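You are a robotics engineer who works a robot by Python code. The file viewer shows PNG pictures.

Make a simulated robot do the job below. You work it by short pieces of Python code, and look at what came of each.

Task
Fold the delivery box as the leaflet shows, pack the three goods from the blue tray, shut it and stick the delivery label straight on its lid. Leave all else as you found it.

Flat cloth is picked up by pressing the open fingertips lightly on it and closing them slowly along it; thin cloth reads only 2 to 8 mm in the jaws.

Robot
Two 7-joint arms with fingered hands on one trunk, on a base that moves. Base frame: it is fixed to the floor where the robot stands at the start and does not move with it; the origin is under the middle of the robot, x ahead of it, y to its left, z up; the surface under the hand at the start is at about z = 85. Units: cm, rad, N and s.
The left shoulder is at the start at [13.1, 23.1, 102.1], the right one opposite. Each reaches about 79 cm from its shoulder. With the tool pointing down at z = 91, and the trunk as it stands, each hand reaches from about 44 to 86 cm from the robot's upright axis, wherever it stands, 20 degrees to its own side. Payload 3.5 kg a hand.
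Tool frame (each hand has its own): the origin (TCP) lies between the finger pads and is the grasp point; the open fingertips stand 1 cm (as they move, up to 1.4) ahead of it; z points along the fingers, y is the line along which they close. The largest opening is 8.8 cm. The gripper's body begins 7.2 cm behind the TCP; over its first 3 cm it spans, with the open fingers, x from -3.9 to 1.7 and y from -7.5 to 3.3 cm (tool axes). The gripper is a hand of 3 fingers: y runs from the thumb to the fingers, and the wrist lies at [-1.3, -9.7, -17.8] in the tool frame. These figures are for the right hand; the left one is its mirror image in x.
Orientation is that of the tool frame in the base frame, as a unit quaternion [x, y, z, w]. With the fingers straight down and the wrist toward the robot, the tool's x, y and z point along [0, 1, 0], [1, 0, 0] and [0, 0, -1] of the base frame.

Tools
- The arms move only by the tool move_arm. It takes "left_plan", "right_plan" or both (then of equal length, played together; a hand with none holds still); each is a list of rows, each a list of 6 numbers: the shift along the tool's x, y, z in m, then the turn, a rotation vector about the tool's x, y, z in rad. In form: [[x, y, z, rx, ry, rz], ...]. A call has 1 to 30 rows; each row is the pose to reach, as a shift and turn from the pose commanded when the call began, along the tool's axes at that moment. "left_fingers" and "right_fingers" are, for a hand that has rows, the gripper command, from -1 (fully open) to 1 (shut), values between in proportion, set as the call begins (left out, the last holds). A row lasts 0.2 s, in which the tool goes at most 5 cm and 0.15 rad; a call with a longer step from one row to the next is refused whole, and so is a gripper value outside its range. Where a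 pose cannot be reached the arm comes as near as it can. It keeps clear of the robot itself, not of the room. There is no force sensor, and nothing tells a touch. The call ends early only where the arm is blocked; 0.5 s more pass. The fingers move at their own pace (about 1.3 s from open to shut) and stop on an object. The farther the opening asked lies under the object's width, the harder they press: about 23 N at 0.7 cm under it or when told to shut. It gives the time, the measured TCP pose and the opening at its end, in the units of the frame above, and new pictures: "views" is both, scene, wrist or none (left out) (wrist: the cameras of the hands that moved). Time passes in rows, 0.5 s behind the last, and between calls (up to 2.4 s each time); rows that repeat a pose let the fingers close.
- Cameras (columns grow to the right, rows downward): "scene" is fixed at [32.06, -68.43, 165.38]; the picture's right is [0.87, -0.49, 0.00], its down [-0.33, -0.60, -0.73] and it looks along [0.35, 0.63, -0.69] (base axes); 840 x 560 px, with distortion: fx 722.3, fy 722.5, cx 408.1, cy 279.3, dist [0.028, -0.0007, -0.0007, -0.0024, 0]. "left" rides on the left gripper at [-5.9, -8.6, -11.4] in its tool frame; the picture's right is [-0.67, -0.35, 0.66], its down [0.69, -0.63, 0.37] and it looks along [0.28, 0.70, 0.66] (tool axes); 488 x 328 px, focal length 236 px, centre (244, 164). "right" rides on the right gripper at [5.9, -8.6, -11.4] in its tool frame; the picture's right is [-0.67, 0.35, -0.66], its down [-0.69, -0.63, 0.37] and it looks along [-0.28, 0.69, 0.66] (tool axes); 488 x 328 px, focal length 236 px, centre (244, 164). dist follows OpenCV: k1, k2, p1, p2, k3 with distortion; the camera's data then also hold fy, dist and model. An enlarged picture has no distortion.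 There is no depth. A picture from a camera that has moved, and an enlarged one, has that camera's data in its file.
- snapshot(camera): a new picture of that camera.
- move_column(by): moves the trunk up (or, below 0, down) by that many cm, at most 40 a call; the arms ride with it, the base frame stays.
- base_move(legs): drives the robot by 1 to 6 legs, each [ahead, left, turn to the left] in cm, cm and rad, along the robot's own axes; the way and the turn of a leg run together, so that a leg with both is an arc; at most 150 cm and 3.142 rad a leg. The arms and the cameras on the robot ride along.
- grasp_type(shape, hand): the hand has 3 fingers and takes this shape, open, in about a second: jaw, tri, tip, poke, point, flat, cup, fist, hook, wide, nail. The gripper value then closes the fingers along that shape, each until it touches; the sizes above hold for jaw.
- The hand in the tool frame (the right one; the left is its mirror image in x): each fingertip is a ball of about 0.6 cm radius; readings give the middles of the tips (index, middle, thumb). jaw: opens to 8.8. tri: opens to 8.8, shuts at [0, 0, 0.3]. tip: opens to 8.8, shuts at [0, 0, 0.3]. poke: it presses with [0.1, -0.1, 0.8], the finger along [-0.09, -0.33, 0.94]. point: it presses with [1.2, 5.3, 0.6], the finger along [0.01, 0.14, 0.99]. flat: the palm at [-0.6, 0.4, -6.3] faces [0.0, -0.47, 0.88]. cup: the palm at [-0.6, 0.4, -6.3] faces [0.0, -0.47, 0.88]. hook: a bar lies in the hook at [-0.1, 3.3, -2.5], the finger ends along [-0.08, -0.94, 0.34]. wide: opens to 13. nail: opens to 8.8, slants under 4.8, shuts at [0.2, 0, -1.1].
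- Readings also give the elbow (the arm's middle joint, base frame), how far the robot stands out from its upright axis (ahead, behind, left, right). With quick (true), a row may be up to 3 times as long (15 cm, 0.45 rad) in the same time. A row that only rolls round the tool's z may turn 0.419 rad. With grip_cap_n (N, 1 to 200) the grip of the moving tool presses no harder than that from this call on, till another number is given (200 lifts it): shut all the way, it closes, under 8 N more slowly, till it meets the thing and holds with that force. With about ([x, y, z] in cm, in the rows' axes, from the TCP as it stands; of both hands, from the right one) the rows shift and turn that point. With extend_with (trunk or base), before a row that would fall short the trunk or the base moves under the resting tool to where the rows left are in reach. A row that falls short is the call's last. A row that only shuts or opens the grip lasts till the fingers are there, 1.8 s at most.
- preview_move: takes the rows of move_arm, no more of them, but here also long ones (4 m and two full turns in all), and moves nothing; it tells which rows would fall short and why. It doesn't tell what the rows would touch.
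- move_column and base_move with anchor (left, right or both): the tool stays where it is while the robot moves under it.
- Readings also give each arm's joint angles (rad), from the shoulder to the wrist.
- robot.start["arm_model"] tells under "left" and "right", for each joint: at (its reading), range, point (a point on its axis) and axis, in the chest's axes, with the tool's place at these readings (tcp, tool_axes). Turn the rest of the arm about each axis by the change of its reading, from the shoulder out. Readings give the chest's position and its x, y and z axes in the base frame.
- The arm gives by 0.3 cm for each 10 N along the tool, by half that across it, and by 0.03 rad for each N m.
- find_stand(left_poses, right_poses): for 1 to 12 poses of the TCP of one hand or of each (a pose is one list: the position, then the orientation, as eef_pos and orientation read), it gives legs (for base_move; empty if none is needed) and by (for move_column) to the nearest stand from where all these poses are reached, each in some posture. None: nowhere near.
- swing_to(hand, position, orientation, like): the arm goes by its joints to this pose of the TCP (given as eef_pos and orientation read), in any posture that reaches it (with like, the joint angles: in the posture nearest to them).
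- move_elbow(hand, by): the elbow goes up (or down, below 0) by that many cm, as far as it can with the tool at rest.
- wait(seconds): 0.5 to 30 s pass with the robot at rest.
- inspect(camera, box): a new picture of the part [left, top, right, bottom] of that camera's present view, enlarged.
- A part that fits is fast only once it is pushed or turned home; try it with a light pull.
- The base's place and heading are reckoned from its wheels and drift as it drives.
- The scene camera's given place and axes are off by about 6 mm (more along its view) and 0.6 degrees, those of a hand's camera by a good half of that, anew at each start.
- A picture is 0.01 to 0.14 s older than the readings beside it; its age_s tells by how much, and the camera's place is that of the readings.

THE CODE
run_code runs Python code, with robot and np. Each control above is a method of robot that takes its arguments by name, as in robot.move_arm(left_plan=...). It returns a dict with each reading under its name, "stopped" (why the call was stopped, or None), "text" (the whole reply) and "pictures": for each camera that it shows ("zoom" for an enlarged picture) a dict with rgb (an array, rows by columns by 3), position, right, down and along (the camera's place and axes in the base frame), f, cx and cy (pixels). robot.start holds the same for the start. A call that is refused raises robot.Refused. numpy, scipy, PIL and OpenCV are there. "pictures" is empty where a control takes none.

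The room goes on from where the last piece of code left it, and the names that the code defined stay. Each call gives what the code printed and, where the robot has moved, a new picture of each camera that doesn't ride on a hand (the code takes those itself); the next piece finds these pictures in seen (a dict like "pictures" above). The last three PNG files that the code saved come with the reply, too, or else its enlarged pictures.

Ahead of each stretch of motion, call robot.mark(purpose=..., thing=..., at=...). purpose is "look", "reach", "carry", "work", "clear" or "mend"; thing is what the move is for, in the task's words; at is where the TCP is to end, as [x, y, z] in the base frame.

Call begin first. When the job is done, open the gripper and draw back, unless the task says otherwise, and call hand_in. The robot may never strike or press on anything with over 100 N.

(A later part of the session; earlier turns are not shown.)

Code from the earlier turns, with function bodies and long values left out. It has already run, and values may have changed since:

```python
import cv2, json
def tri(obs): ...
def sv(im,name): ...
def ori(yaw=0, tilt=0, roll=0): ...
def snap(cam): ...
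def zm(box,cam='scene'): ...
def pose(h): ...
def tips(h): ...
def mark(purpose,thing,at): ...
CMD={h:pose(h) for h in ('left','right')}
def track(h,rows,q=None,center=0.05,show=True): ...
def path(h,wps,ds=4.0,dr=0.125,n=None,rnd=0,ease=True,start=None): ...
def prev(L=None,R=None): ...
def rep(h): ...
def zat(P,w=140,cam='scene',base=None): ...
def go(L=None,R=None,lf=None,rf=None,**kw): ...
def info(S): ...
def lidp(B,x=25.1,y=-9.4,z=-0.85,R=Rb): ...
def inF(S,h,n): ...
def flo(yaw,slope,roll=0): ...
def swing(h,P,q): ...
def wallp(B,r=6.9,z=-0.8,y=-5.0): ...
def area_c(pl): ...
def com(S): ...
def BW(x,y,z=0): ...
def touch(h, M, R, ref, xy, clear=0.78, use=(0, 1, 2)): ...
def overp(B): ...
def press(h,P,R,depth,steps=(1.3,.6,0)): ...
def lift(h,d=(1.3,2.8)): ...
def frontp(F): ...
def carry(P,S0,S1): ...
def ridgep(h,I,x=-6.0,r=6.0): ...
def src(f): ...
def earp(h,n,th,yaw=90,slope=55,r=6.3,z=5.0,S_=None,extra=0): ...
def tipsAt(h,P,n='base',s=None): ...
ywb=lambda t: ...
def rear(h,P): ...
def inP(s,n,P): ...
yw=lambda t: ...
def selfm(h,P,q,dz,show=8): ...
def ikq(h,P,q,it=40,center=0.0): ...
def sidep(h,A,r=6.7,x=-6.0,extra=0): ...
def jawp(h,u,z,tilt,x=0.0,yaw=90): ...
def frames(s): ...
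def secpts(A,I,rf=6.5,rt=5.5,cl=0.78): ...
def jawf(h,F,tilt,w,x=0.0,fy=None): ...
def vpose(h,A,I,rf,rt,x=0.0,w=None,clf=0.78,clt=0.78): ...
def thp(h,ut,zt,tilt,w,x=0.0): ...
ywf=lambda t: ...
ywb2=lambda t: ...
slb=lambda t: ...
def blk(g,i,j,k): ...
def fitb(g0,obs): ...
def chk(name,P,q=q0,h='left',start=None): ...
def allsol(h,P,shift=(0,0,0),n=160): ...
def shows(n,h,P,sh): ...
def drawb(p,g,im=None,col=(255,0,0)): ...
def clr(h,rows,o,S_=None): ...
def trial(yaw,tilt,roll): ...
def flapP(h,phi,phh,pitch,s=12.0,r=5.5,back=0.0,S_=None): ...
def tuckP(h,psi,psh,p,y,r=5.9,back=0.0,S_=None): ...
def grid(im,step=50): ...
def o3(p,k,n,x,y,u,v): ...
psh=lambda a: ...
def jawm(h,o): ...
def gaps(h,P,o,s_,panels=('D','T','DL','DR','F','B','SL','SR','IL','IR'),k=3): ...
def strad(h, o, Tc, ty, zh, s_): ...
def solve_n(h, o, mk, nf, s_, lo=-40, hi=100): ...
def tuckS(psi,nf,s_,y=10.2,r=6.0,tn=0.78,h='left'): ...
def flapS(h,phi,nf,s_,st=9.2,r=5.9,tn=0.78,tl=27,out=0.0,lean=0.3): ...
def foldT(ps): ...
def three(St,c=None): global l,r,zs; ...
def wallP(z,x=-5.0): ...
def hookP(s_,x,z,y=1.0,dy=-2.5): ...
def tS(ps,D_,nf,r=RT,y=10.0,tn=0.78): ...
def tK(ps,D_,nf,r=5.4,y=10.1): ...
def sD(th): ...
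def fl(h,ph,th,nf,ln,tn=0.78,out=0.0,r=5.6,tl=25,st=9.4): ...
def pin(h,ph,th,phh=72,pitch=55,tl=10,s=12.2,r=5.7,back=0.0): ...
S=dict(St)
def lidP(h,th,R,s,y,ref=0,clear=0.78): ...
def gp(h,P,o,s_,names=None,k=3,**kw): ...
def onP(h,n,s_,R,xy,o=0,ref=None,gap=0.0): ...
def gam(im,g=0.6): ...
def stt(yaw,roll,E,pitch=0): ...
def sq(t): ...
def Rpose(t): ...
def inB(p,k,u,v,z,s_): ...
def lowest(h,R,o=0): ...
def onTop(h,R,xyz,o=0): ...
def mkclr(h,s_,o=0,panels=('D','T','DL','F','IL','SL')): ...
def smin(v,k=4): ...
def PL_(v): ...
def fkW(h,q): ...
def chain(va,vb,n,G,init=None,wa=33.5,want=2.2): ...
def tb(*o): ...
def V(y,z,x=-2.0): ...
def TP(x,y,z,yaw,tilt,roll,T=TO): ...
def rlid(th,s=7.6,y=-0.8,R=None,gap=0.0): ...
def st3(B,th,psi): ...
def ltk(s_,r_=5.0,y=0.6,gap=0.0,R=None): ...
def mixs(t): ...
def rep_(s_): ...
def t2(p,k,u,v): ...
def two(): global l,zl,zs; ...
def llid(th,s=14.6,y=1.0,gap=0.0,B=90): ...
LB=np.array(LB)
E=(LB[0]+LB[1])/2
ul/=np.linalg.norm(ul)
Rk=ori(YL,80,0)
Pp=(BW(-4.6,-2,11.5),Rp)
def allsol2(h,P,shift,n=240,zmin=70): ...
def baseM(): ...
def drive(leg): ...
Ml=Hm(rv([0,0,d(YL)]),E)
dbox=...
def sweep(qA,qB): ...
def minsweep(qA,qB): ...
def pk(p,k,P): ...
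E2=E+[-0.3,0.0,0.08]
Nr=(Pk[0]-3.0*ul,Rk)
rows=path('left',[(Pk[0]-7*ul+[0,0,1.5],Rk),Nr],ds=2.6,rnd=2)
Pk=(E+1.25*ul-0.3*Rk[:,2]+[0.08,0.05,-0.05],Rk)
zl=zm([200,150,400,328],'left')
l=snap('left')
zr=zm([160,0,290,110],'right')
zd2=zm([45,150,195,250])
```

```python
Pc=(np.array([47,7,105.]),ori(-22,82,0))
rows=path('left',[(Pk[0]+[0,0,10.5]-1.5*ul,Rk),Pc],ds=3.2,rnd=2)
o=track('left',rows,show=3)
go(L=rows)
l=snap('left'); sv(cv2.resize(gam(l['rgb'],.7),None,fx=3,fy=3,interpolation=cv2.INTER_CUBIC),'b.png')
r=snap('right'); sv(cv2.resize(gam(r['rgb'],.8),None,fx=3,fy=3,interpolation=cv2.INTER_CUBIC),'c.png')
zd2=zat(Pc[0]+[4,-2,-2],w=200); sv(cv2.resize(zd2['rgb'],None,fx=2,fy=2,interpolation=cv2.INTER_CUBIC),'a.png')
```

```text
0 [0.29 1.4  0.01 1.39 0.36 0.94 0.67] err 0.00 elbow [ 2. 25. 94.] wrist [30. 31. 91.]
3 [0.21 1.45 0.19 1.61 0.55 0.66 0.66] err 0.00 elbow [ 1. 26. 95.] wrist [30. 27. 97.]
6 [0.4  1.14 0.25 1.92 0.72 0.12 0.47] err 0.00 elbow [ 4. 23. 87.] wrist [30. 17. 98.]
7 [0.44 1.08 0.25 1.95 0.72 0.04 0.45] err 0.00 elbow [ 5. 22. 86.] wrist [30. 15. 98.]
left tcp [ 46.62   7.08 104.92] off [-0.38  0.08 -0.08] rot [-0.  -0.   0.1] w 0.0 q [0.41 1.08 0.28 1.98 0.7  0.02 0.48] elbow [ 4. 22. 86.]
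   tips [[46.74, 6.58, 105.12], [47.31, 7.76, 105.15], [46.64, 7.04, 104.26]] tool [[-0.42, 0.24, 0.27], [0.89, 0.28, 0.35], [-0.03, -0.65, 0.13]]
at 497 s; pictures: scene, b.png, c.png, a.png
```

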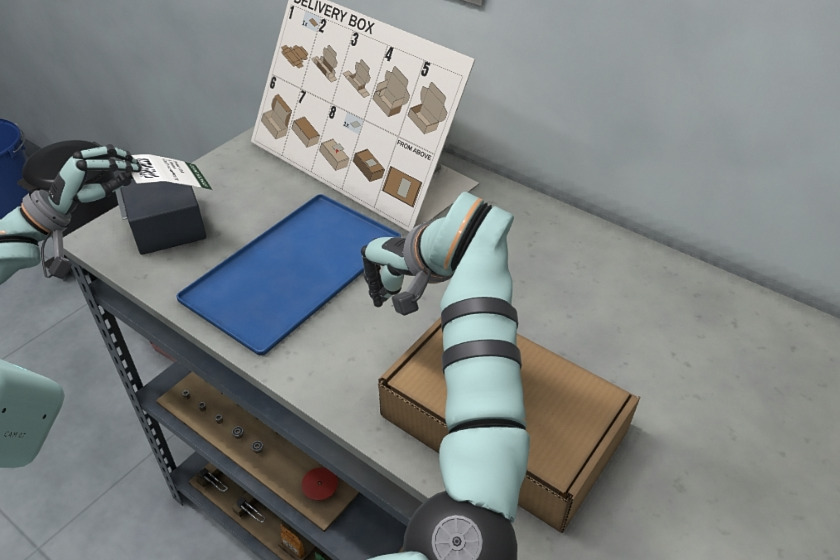

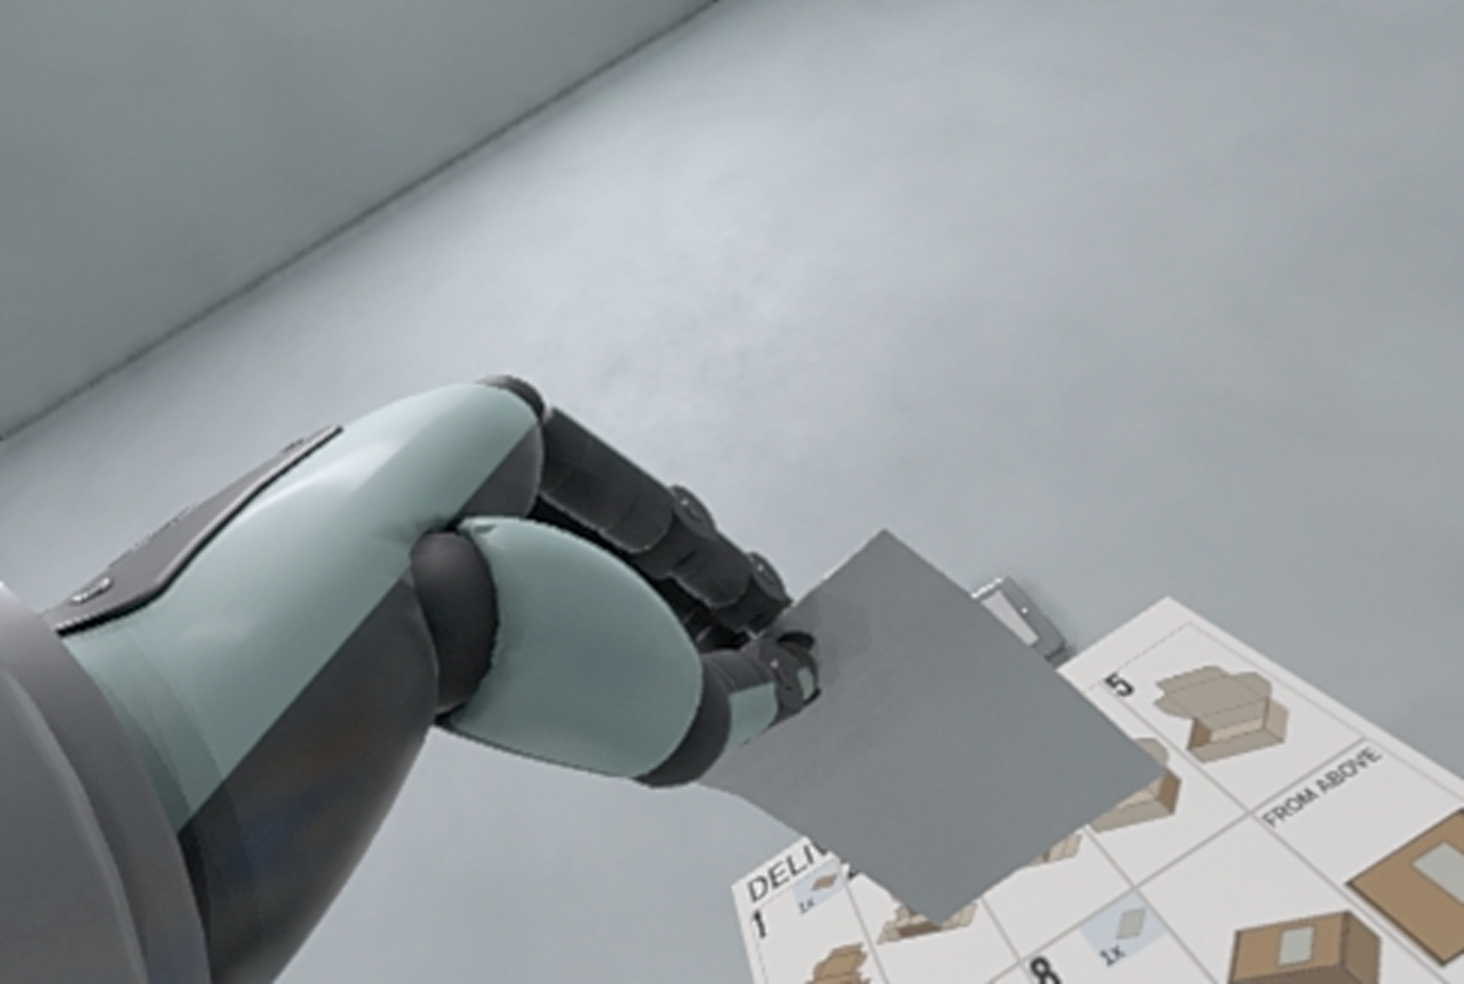

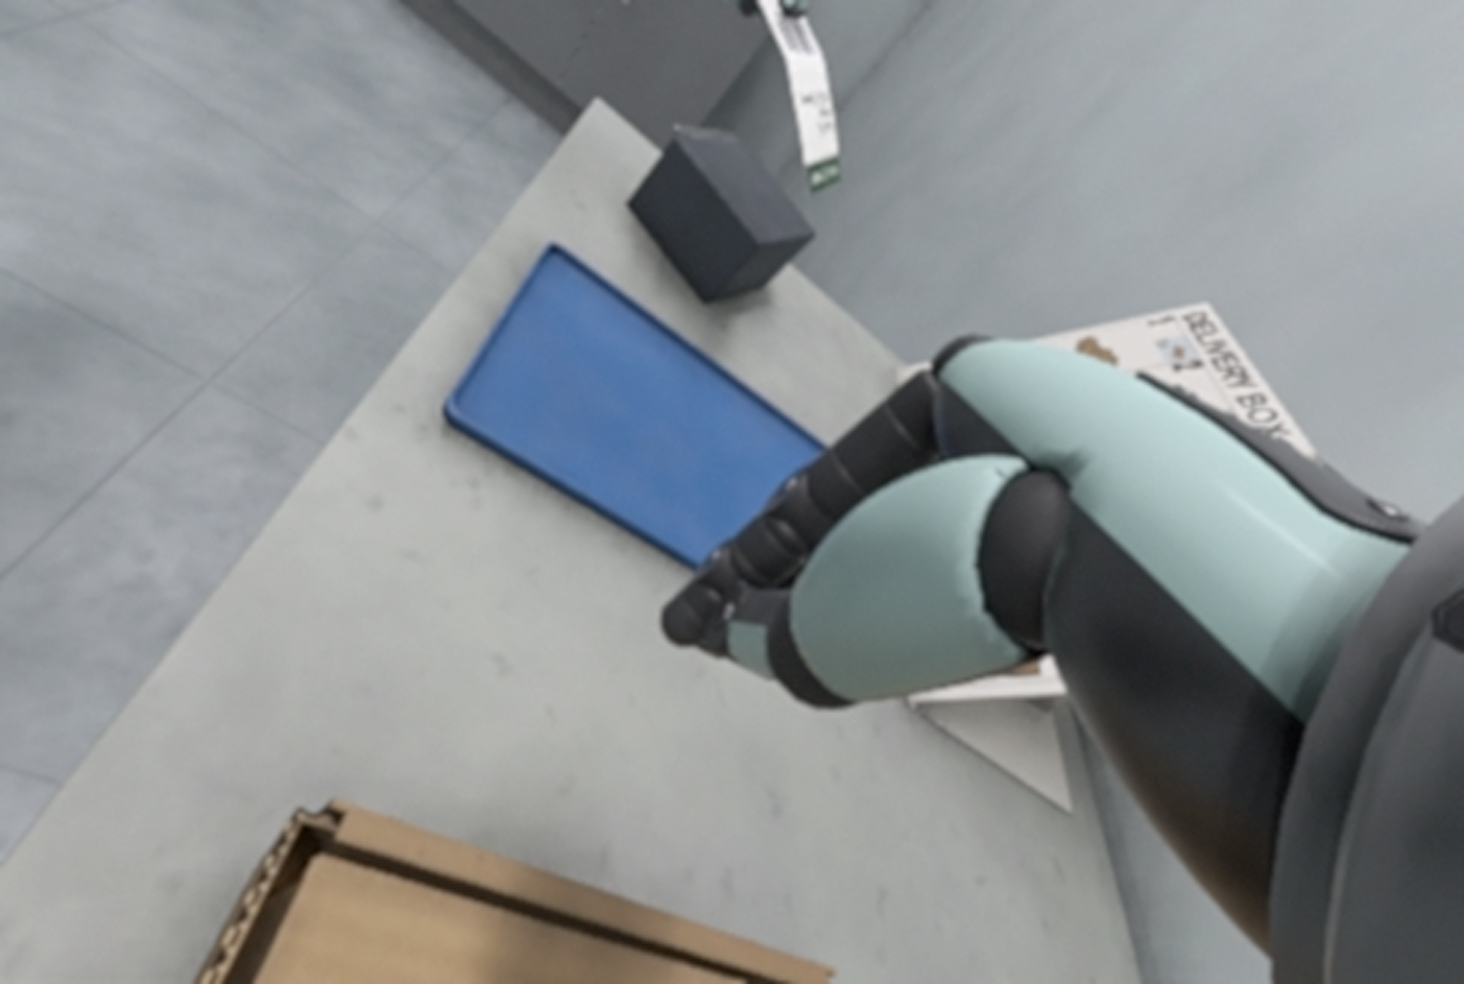

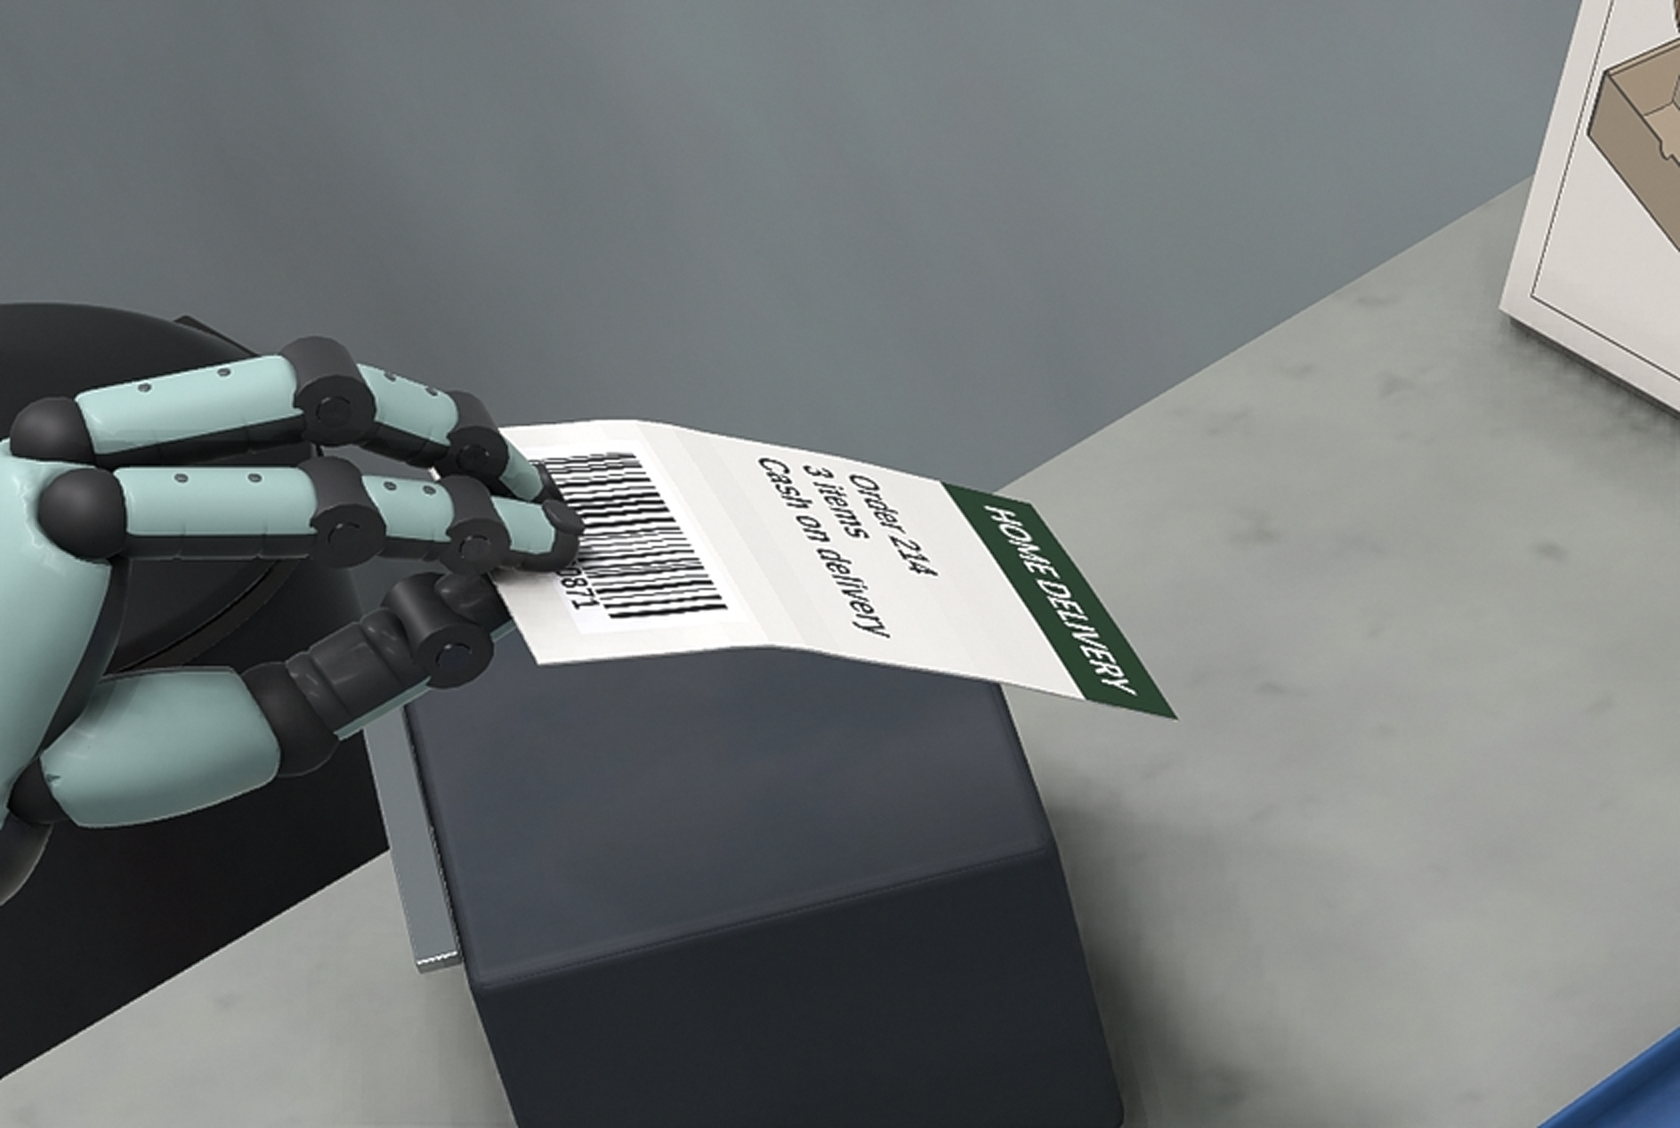

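```python
sc=snap('scene'); l=snap('left'); r=snap('right')
sv(sc['rgb'],'a.png')
from PIL import Image
sv(np.array(Image.fromarray(l['rgb']).resize((1464,984),Image.LANCZOS)),'b.png')
sv(np.array(Image.fromarray(r['rgb']).resize((1464,984),Image.LANCZOS)),'c.png')
rep('left');rep('right'); print(baseM())
```

```text
left tcp [ 46.62   7.08 104.92] off [-0.38  0.08 -0.08] rot [-0.  -0.   0.1] w 0.0 q [0.41 1.08 0.28 1.98 0.7  0.02 0.48] elbow [ 4. 22. 86.]
   tips [[46.74, 6.58, 105.12], [47.31, 7.76, 105.15], [46.64, 7.04, 104.26]] tool [[-0.42, 0.24, 0.27], [0.89, 0.28, 0.35], [-0.03, -0.65, 0.13]]
right tcp [ 49.16 -35.69 102.94] off [-0.13 -0.02 -0.11] rot [0. 0. 0.] w 0.0 q [ 2.02  0.95 -1.15  1.14 -1.37  1.57  2.06] elbow [ 26. -63. 110.]
   tips [[48.75, -35.92, 102.82], [50.06, -35.43, 102.48], [49.7, -35.57, 102.94]] tool [[0.34, -0.32, 0.11], [-0.87, 0.39, 0.44], [-0.5, 0.24, -0.01]]
[[  1.     -0.003   0.    -14.095]
 [  0.003   1.      0.    -28.126]
 [  0.      0.      1.      0.   ]
 [  0.      0.      0.      1.   ]]
at 497 s; pictures: a.png, b.png, c.png
```

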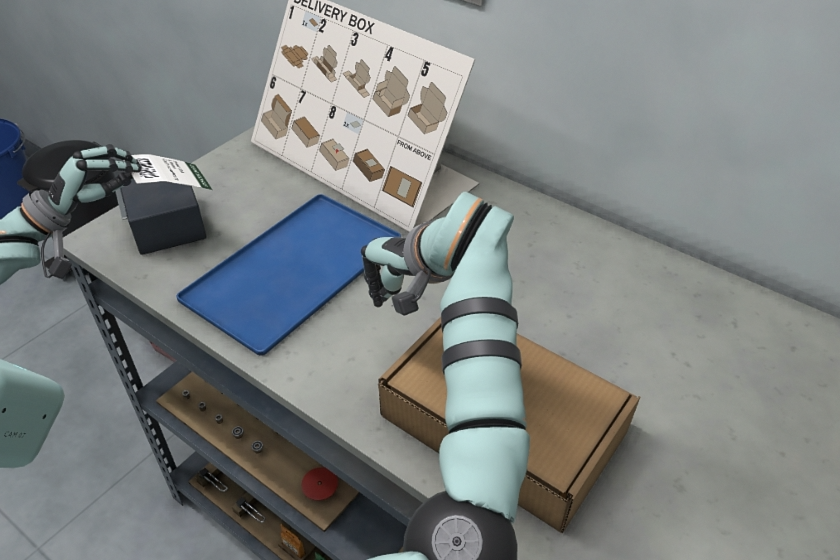

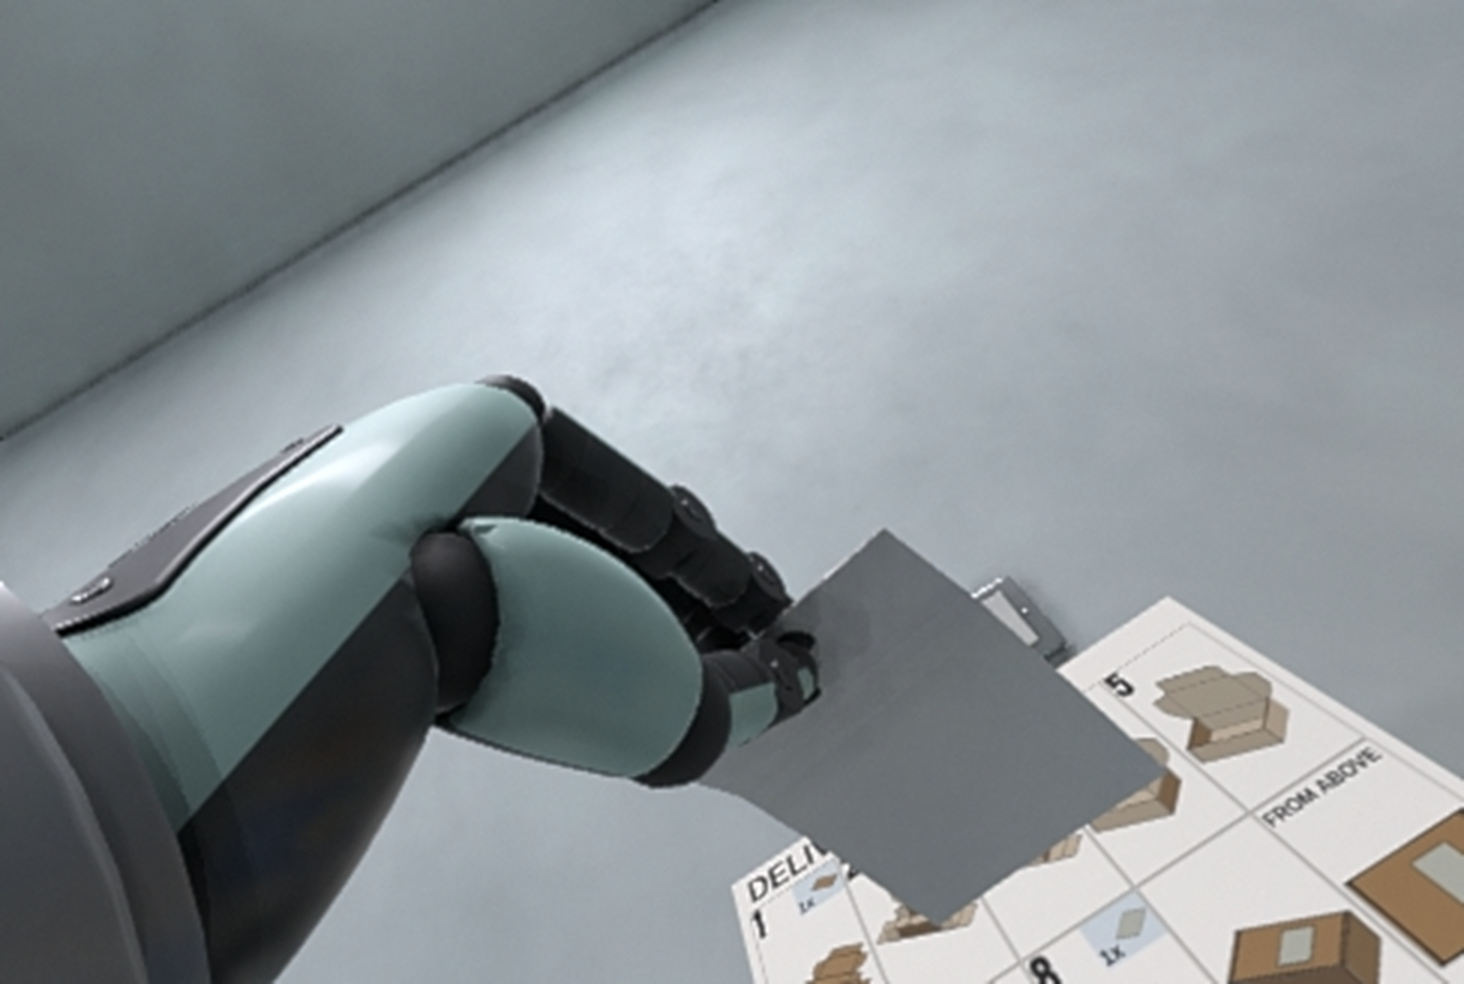

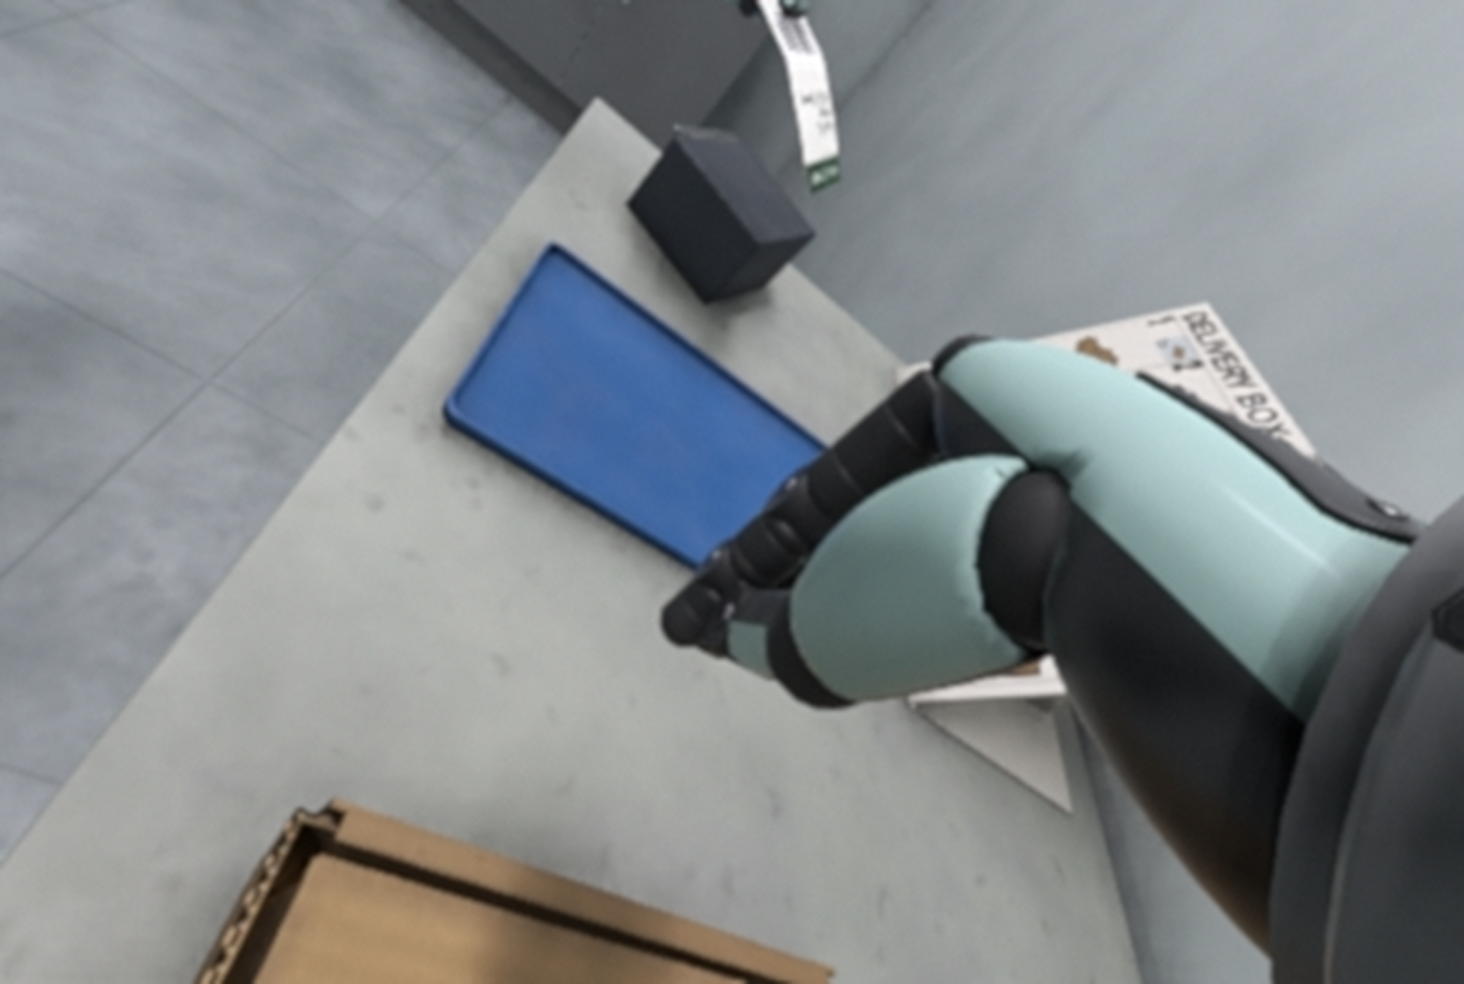

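```python
z1=zm([310,105,450,215],'scene'); sv(z1['rgb'],'a.png')
z2=zm([105,125,245,218],'scene'); sv(z2['rgb'],'b.png')
z3=zm([220,0,340,80],'right'); sv(z3['rgb'],'c.png')
print(z1['rgb'].shape,z2['rgb'].shape,z3['rgb'].shape)
```

```text
(564, 840, 3) (564, 840, 3) (328, 488, 3)
at 497 s; pictures: a.png, b.png, c.png
```

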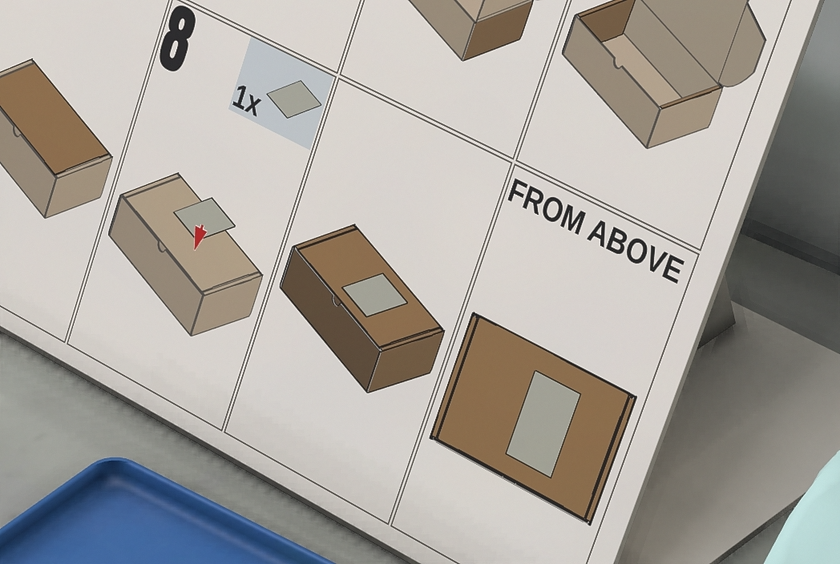

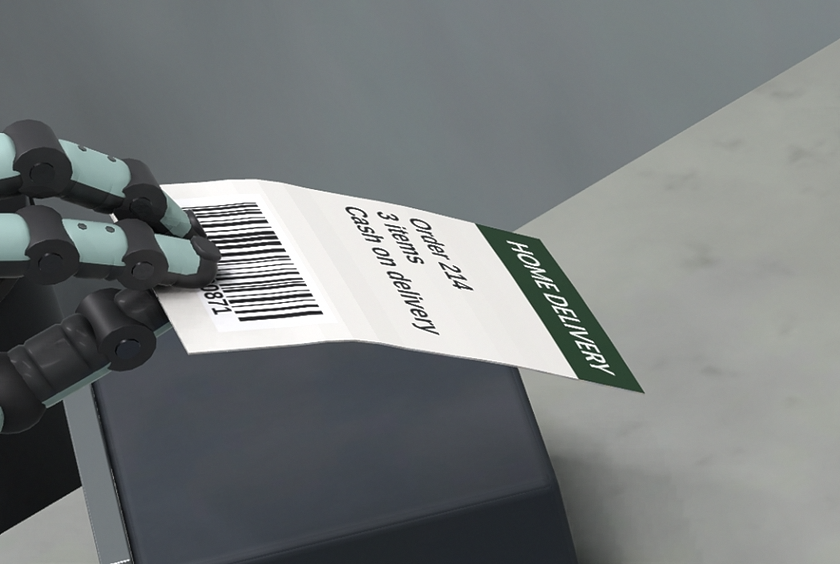

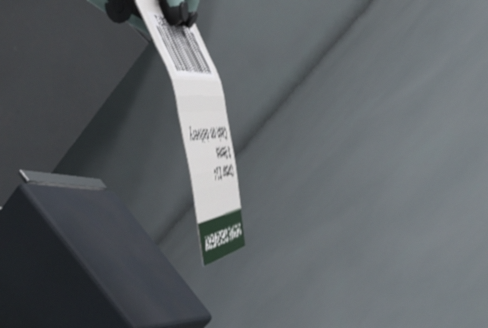

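```python
pL,RL=pose('left')
def inL(P): return np.round(RL.T@(P-pL),2)
obs={'NR':[(z2,189,353),t2(l,3,885,530)],
 'FR':[(z2,645,392),t2(l,3,1165,770),(z3,205,265)],
 'FL':[(z2,541,239),t2(l,3,935,921),(z3,245,245)],
 'BR':[(z2,350,339),(z3,173,83)],
 'BL':[(z2,262,180),(z3,220,76)]}
C={}
for k,o in obs.items():
    P,res=tri(o); C[k]=P; print(k,np.round(P,2),np.round(res,2),inL(P))
print(np.linalg.norm(C['FR']-C['FL']),np.linalg.norm(C['NR']-C['BR']),np.linalg.norm(C['FR']-C['BR']),np.linalg.norm(C['BL']-C['BR']))
for k in ['FR','FL']:
    P,res=tri(obs[k][:2]); print(k,inL(P),res)
# leaflet from-above homography
import cv2
H=cv2.getPerspectiveTransform(np.float32([[474,312],[636,396],[590,524],[430,437]]),np.float32([[0,1],[1,1],[1,0],[0,0]]))
print(cv2.perspectiveTransform(np.float32([[[535,371],[580,394],[553,478],[506,453]]]),H))
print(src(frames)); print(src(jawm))
```

```text
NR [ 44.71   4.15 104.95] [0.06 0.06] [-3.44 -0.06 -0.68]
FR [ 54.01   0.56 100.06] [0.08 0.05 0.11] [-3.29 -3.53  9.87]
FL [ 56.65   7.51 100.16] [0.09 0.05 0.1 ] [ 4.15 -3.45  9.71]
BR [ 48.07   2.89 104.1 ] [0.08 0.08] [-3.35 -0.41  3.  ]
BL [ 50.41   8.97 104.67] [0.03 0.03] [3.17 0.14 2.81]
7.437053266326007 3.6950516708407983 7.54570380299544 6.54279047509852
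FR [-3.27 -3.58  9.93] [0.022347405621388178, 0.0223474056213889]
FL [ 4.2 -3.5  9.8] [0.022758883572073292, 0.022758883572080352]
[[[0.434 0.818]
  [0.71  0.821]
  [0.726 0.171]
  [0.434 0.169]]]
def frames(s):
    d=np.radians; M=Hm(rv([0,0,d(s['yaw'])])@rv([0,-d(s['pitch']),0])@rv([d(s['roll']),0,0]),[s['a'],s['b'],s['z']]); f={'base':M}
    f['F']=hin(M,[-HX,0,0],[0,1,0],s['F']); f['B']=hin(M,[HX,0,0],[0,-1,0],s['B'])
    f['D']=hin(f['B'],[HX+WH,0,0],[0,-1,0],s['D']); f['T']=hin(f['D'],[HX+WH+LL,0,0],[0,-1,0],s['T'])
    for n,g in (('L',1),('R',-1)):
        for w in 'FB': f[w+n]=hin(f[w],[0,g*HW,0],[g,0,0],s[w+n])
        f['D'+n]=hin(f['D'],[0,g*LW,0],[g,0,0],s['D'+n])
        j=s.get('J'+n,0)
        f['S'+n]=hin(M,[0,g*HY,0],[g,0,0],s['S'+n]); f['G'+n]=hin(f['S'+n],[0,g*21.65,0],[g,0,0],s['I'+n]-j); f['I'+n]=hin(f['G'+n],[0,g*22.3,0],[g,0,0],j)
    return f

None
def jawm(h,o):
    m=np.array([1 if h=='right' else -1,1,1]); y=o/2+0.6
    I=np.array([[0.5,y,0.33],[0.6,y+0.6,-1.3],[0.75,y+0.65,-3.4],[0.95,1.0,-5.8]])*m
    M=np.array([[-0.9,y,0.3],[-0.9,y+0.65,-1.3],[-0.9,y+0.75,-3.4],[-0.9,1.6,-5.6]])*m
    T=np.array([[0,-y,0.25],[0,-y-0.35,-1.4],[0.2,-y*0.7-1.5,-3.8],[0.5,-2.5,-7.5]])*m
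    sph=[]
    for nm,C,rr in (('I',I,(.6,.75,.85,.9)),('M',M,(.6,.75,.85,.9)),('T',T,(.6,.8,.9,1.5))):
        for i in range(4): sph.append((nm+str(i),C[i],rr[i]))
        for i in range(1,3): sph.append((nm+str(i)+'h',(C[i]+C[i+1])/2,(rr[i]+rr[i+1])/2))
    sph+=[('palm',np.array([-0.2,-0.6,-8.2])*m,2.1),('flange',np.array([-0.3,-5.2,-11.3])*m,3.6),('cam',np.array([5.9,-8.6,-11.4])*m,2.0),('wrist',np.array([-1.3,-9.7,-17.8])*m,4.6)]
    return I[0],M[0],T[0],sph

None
at 497 s; pictures: none, as the robot has not moved
```

```python
off0={h:pose(h)[0]-CMD[h][0] for h in CMD}
mark('carry','delivery label',[47,-20,105])
drive([0,-27,0])
for h in CMD:
    p,Rm=pose(h); print(h,np.round(p-off0[h]-CMD[h][0],2))
sc=snap('scene'); l=snap('left'); r=snap('right')
sv(sc['rgb'],'a.png')
sv(np.array(Image.fromarray(l['rgb']).resize((1464,984),Image.LANCZOS)),'b.png')
sv(np.array(Image.fromarray(r['rgb']).resize((1464,984),Image.LANCZOS)),'c.png')
```

```text
None [-13.8  -54.84] 0.35770616159630897
left tcp [ 46.61 -19.66 105.05] off [-0.58 -0.13  0.05] rot [ 0.1 -0.   0.1] w 0.0 q [0.41 1.08 0.28 1.98 0.7  0.02 0.48] elbow [ 4. -5. 86.]
   tips [[46.73, -20.17, 105.25], [47.3, -18.98, 105.28], [46.63, -19.7, 104.39]] tool [[-0.42, 0.24, 0.27], [0.89, 0.28, 0.35], [-0.03, -0.65, 0.13]]
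right tcp [ 49.37 -62.28 103.  ] off [-0.23 -0.08 -0.05] rot [ 0.  -0.  -0.1] w 0.0 q [ 2.02  0.95 -1.15  1.14 -1.37  1.57  2.06] elbow [ 26. -89. 110.]
   tips [[48.97, -62.51, 102.88], [50.28, -62.02, 102.54], [49.91, -62.15, 103.0]] tool [[0.34, -0.32, 0.11], [-0.87, 0.39, 0.44], [-0.5, 0.24, -0.01]]
left [-0.2  -0.21  0.13]
right [-0.1  -0.06  0.06]
at 499 s; pictures: scene, a.png, b.png, c.png
```

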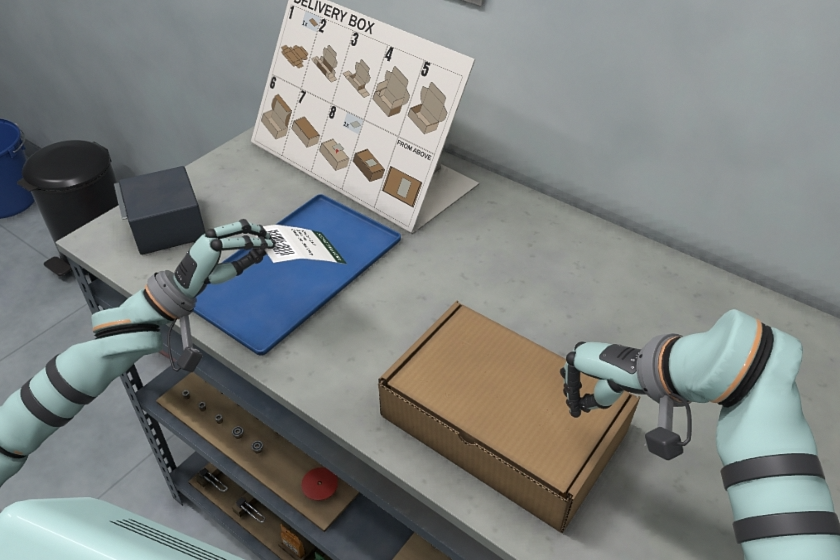

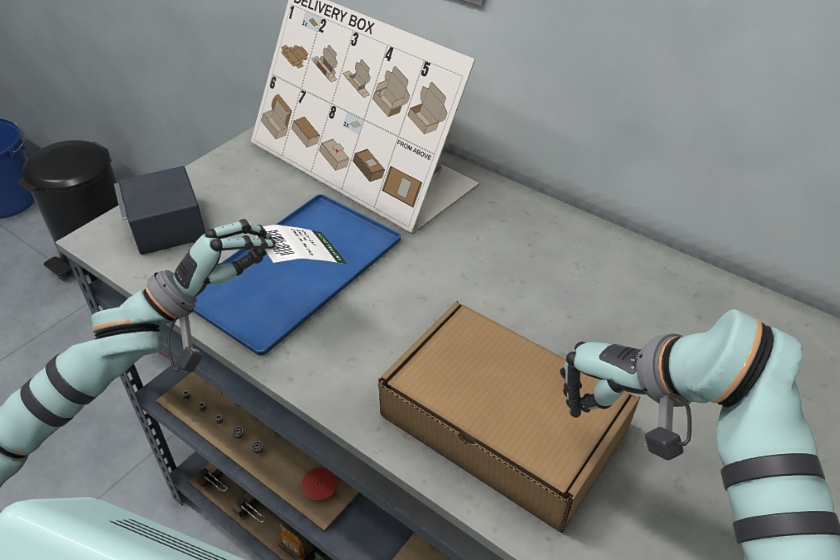

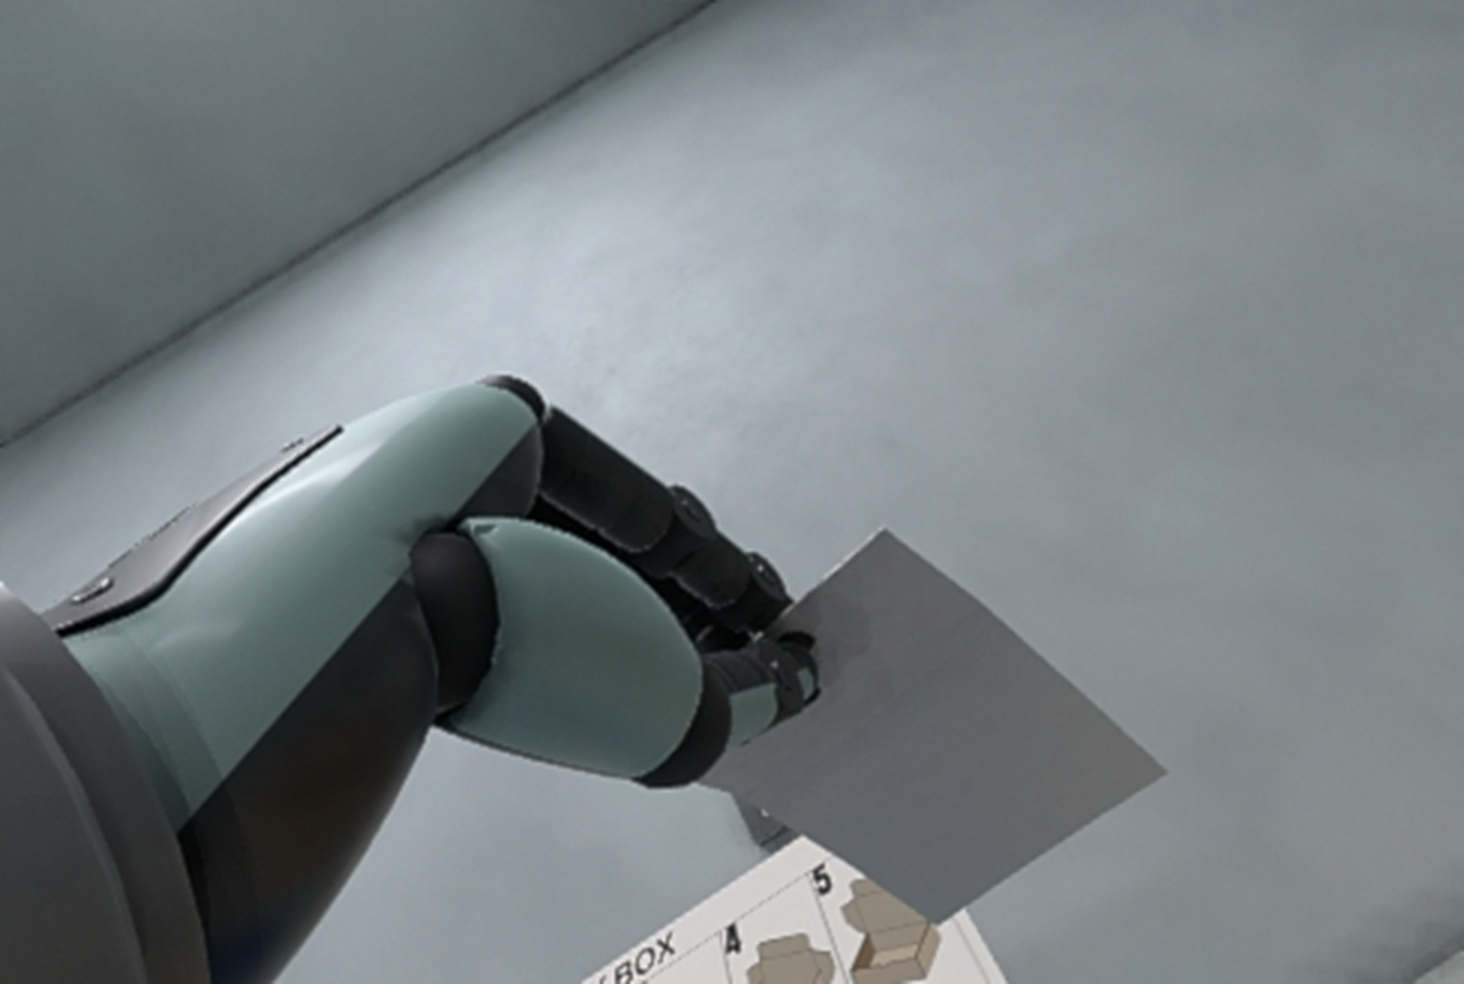

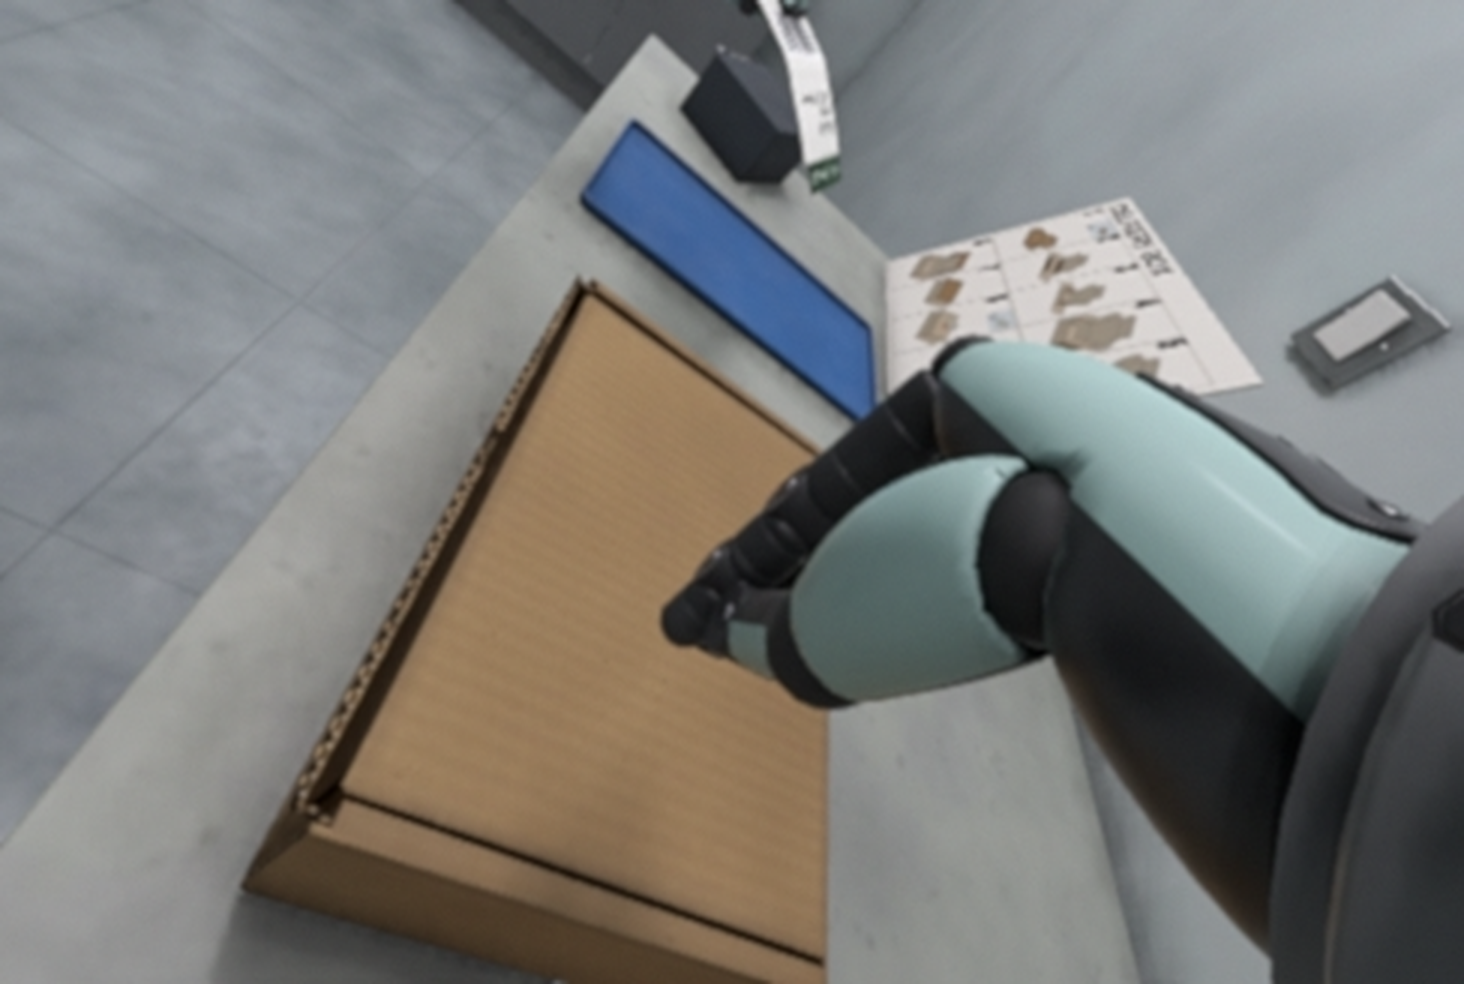

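```python
for h in CMD: CMD[h]=(pose(h)[0]-off0[h],CMD[h][1])
zb=zm([365,290,655,540],'scene'); sv(zb['rgb'],'a.png'); print(zb['rgb'].shape)
z2=zm([225,195,365,288],'scene'); sv(z2['rgb'],'b.png')
zr=zm([60,80,300,328],'right'); sv(zr['rgb'],'c.png'); print(zr['rgb'].shape)
```

```text
(564, 840, 3)
(328, 488, 3)
at 499 s; pictures: a.png, b.png, c.png
```

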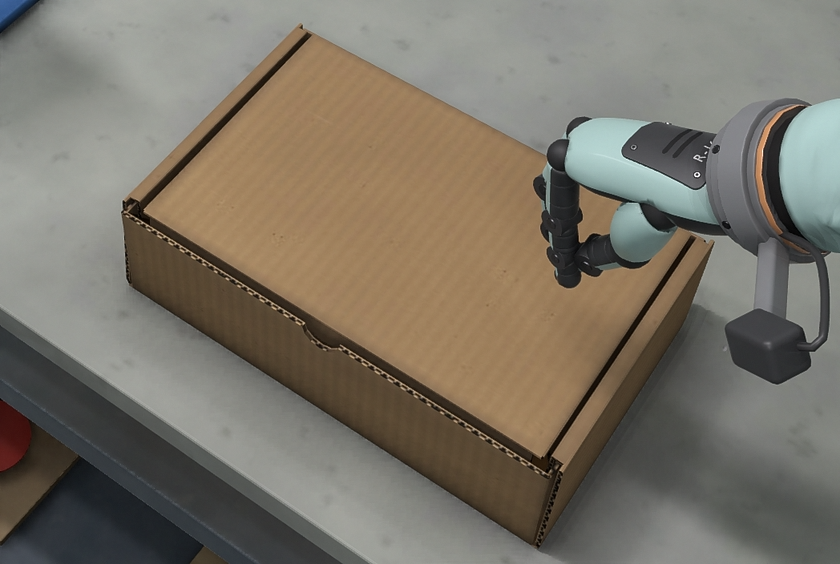

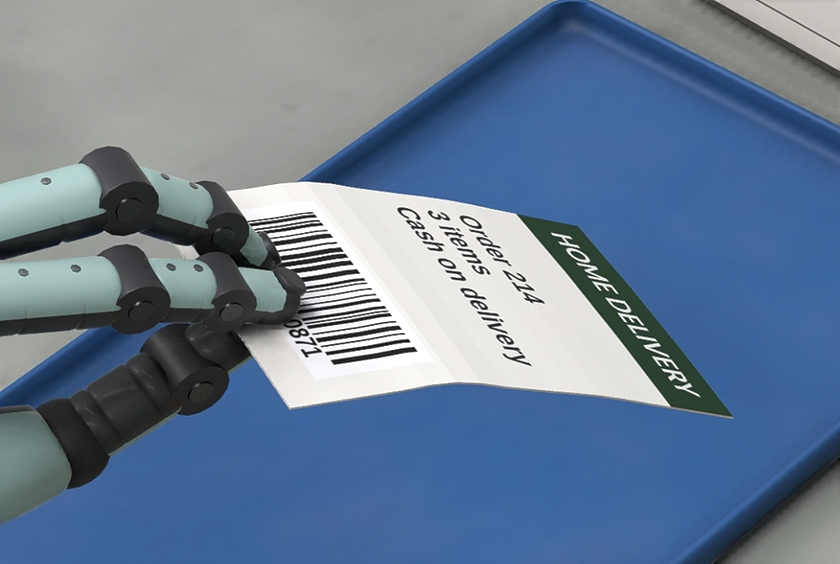

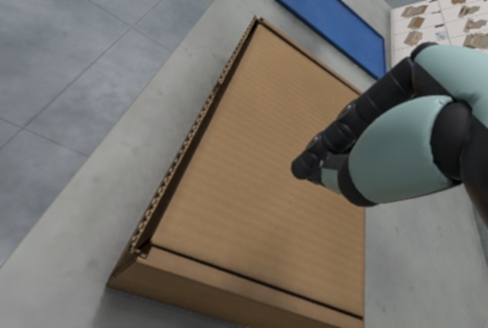

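```python
print('scene lid corners')
for n,(u,v) in {'FL':(146,210),'FR':(541,458),'BL':(311,36),'BR':(690,238)}.items(): print(n,inB(zb,1,u,v,7.95,S))
print('R cam')
for n,(u,v) in {'FL':(260,25),'FR':(151,241),'BR':(363,316)}.items(): print(n,inB(zr,1,u,v,7.95,S))
print(tb((zb,146,210),(zr,260,25)),tb((zb,541,458),(zr,151,241)),tb((zb,690,238),(zr,363,316)))
pL,RL=pose('left')
obs={'NR':[(z2,289,408),t2(l,3,885,530)],'FR':[(z2,734,417),t2(l,3,1167,771)],'FL':[(z2,590,227),t2(l,3,936,922)]}
for k,o in obs.items():
    P,res=tri(o); print(k,np.round(P,2),np.round(res,2),inL(P))
Ph=(BW(-3.2,-2.4,7.95+6.3),ori(-0.7,82,0))
rowsL=path('left',[Ph],ds=4.5)
print(len(rowsL)); o=track('left',rowsL); prev(L=rowsL)
```

```text
scene lid corners
FL [-8.4 12.4  8. ]
FR [ -8.6 -12.5   8. ]
BL [ 8.3 12.6  8. ]
BR [  8.2 -12.6   8. ]
R cam
FL [-8.3 12.1  8. ]
FR [ -8.5 -12.6   8. ]
BR [  8.3 -12.6   8. ]
[-8.27 12.45  7.73] [ -8.45 -12.48   7.6 ] [  8.25 -12.6    7.91]
NR [ 44.54 -22.62 105.14] [0.03 0.03] [-3.52 -0.02 -0.83]
FR [ 53.86 -26.19 100.12] [0.01 0.01] [-3.38 -3.6   9.75]
FL [ 56.71 -19.22 100.21] [0.09 0.09] [ 4.15 -3.51  9.8 ]
9
0 [ 0.51  0.93  0.25  2.03  0.67 -0.13  0.45] err 0.00 elbow [ 7. -7. 82.] wrist [ 30. -15.  98.]
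1 [ 0.6   0.7   0.22  2.11  0.58 -0.33  0.4 ] err 0.00 elbow [ 10. -13.  78.] wrist [ 30. -20.  97.]
2 [ 0.67  0.49  0.16  2.16  0.44 -0.47  0.37] err 0.00 elbow [ 12. -19.  75.] wrist [ 30. -25.  96.]
3 [ 0.72  0.29  0.09  2.17  0.27 -0.53  0.33] err 0.00 elbow [ 13. -25.  74.] wrist [ 31. -30.  95.]
4 [ 0.75  0.11  0.03  2.14  0.08 -0.53  0.28] err 0.00 elbow [ 13. -30.  73.] wrist [ 31. -35.  95.]
5 [ 0.77 -0.08 -0.03  2.08 -0.15 -0.48  0.25] err 0.00 elbow [ 12. -36.  73.] wrist [ 31. -40.  94.]
6 [ 0.78 -0.26 -0.06  1.99 -0.41 -0.38  0.25] err 0.00 elbow [ 11. -41.  74.] wrist [ 32. -46.  93.]
7 [ 0.8  -0.33 -0.14  1.87 -0.96 -0.36  0.68] err 0.00 elbow [ 10. -44.  75.] wrist [ 32. -51.  93.]
8 [ 0.83 -0.3  -0.2   1.81 -1.16 -0.45  0.94] err 0.00 elbow [ 11. -43.  75.] wrist [ 32. -53.  92.]
every row is in reach
left fingertips at the last pose, as now bent (base frame): [[68.7, -29.8, 99.5], [68.2, -28.5, 99.6], [68.2, -29.5, 98.7]]
at 499 s; pictures: scene
```

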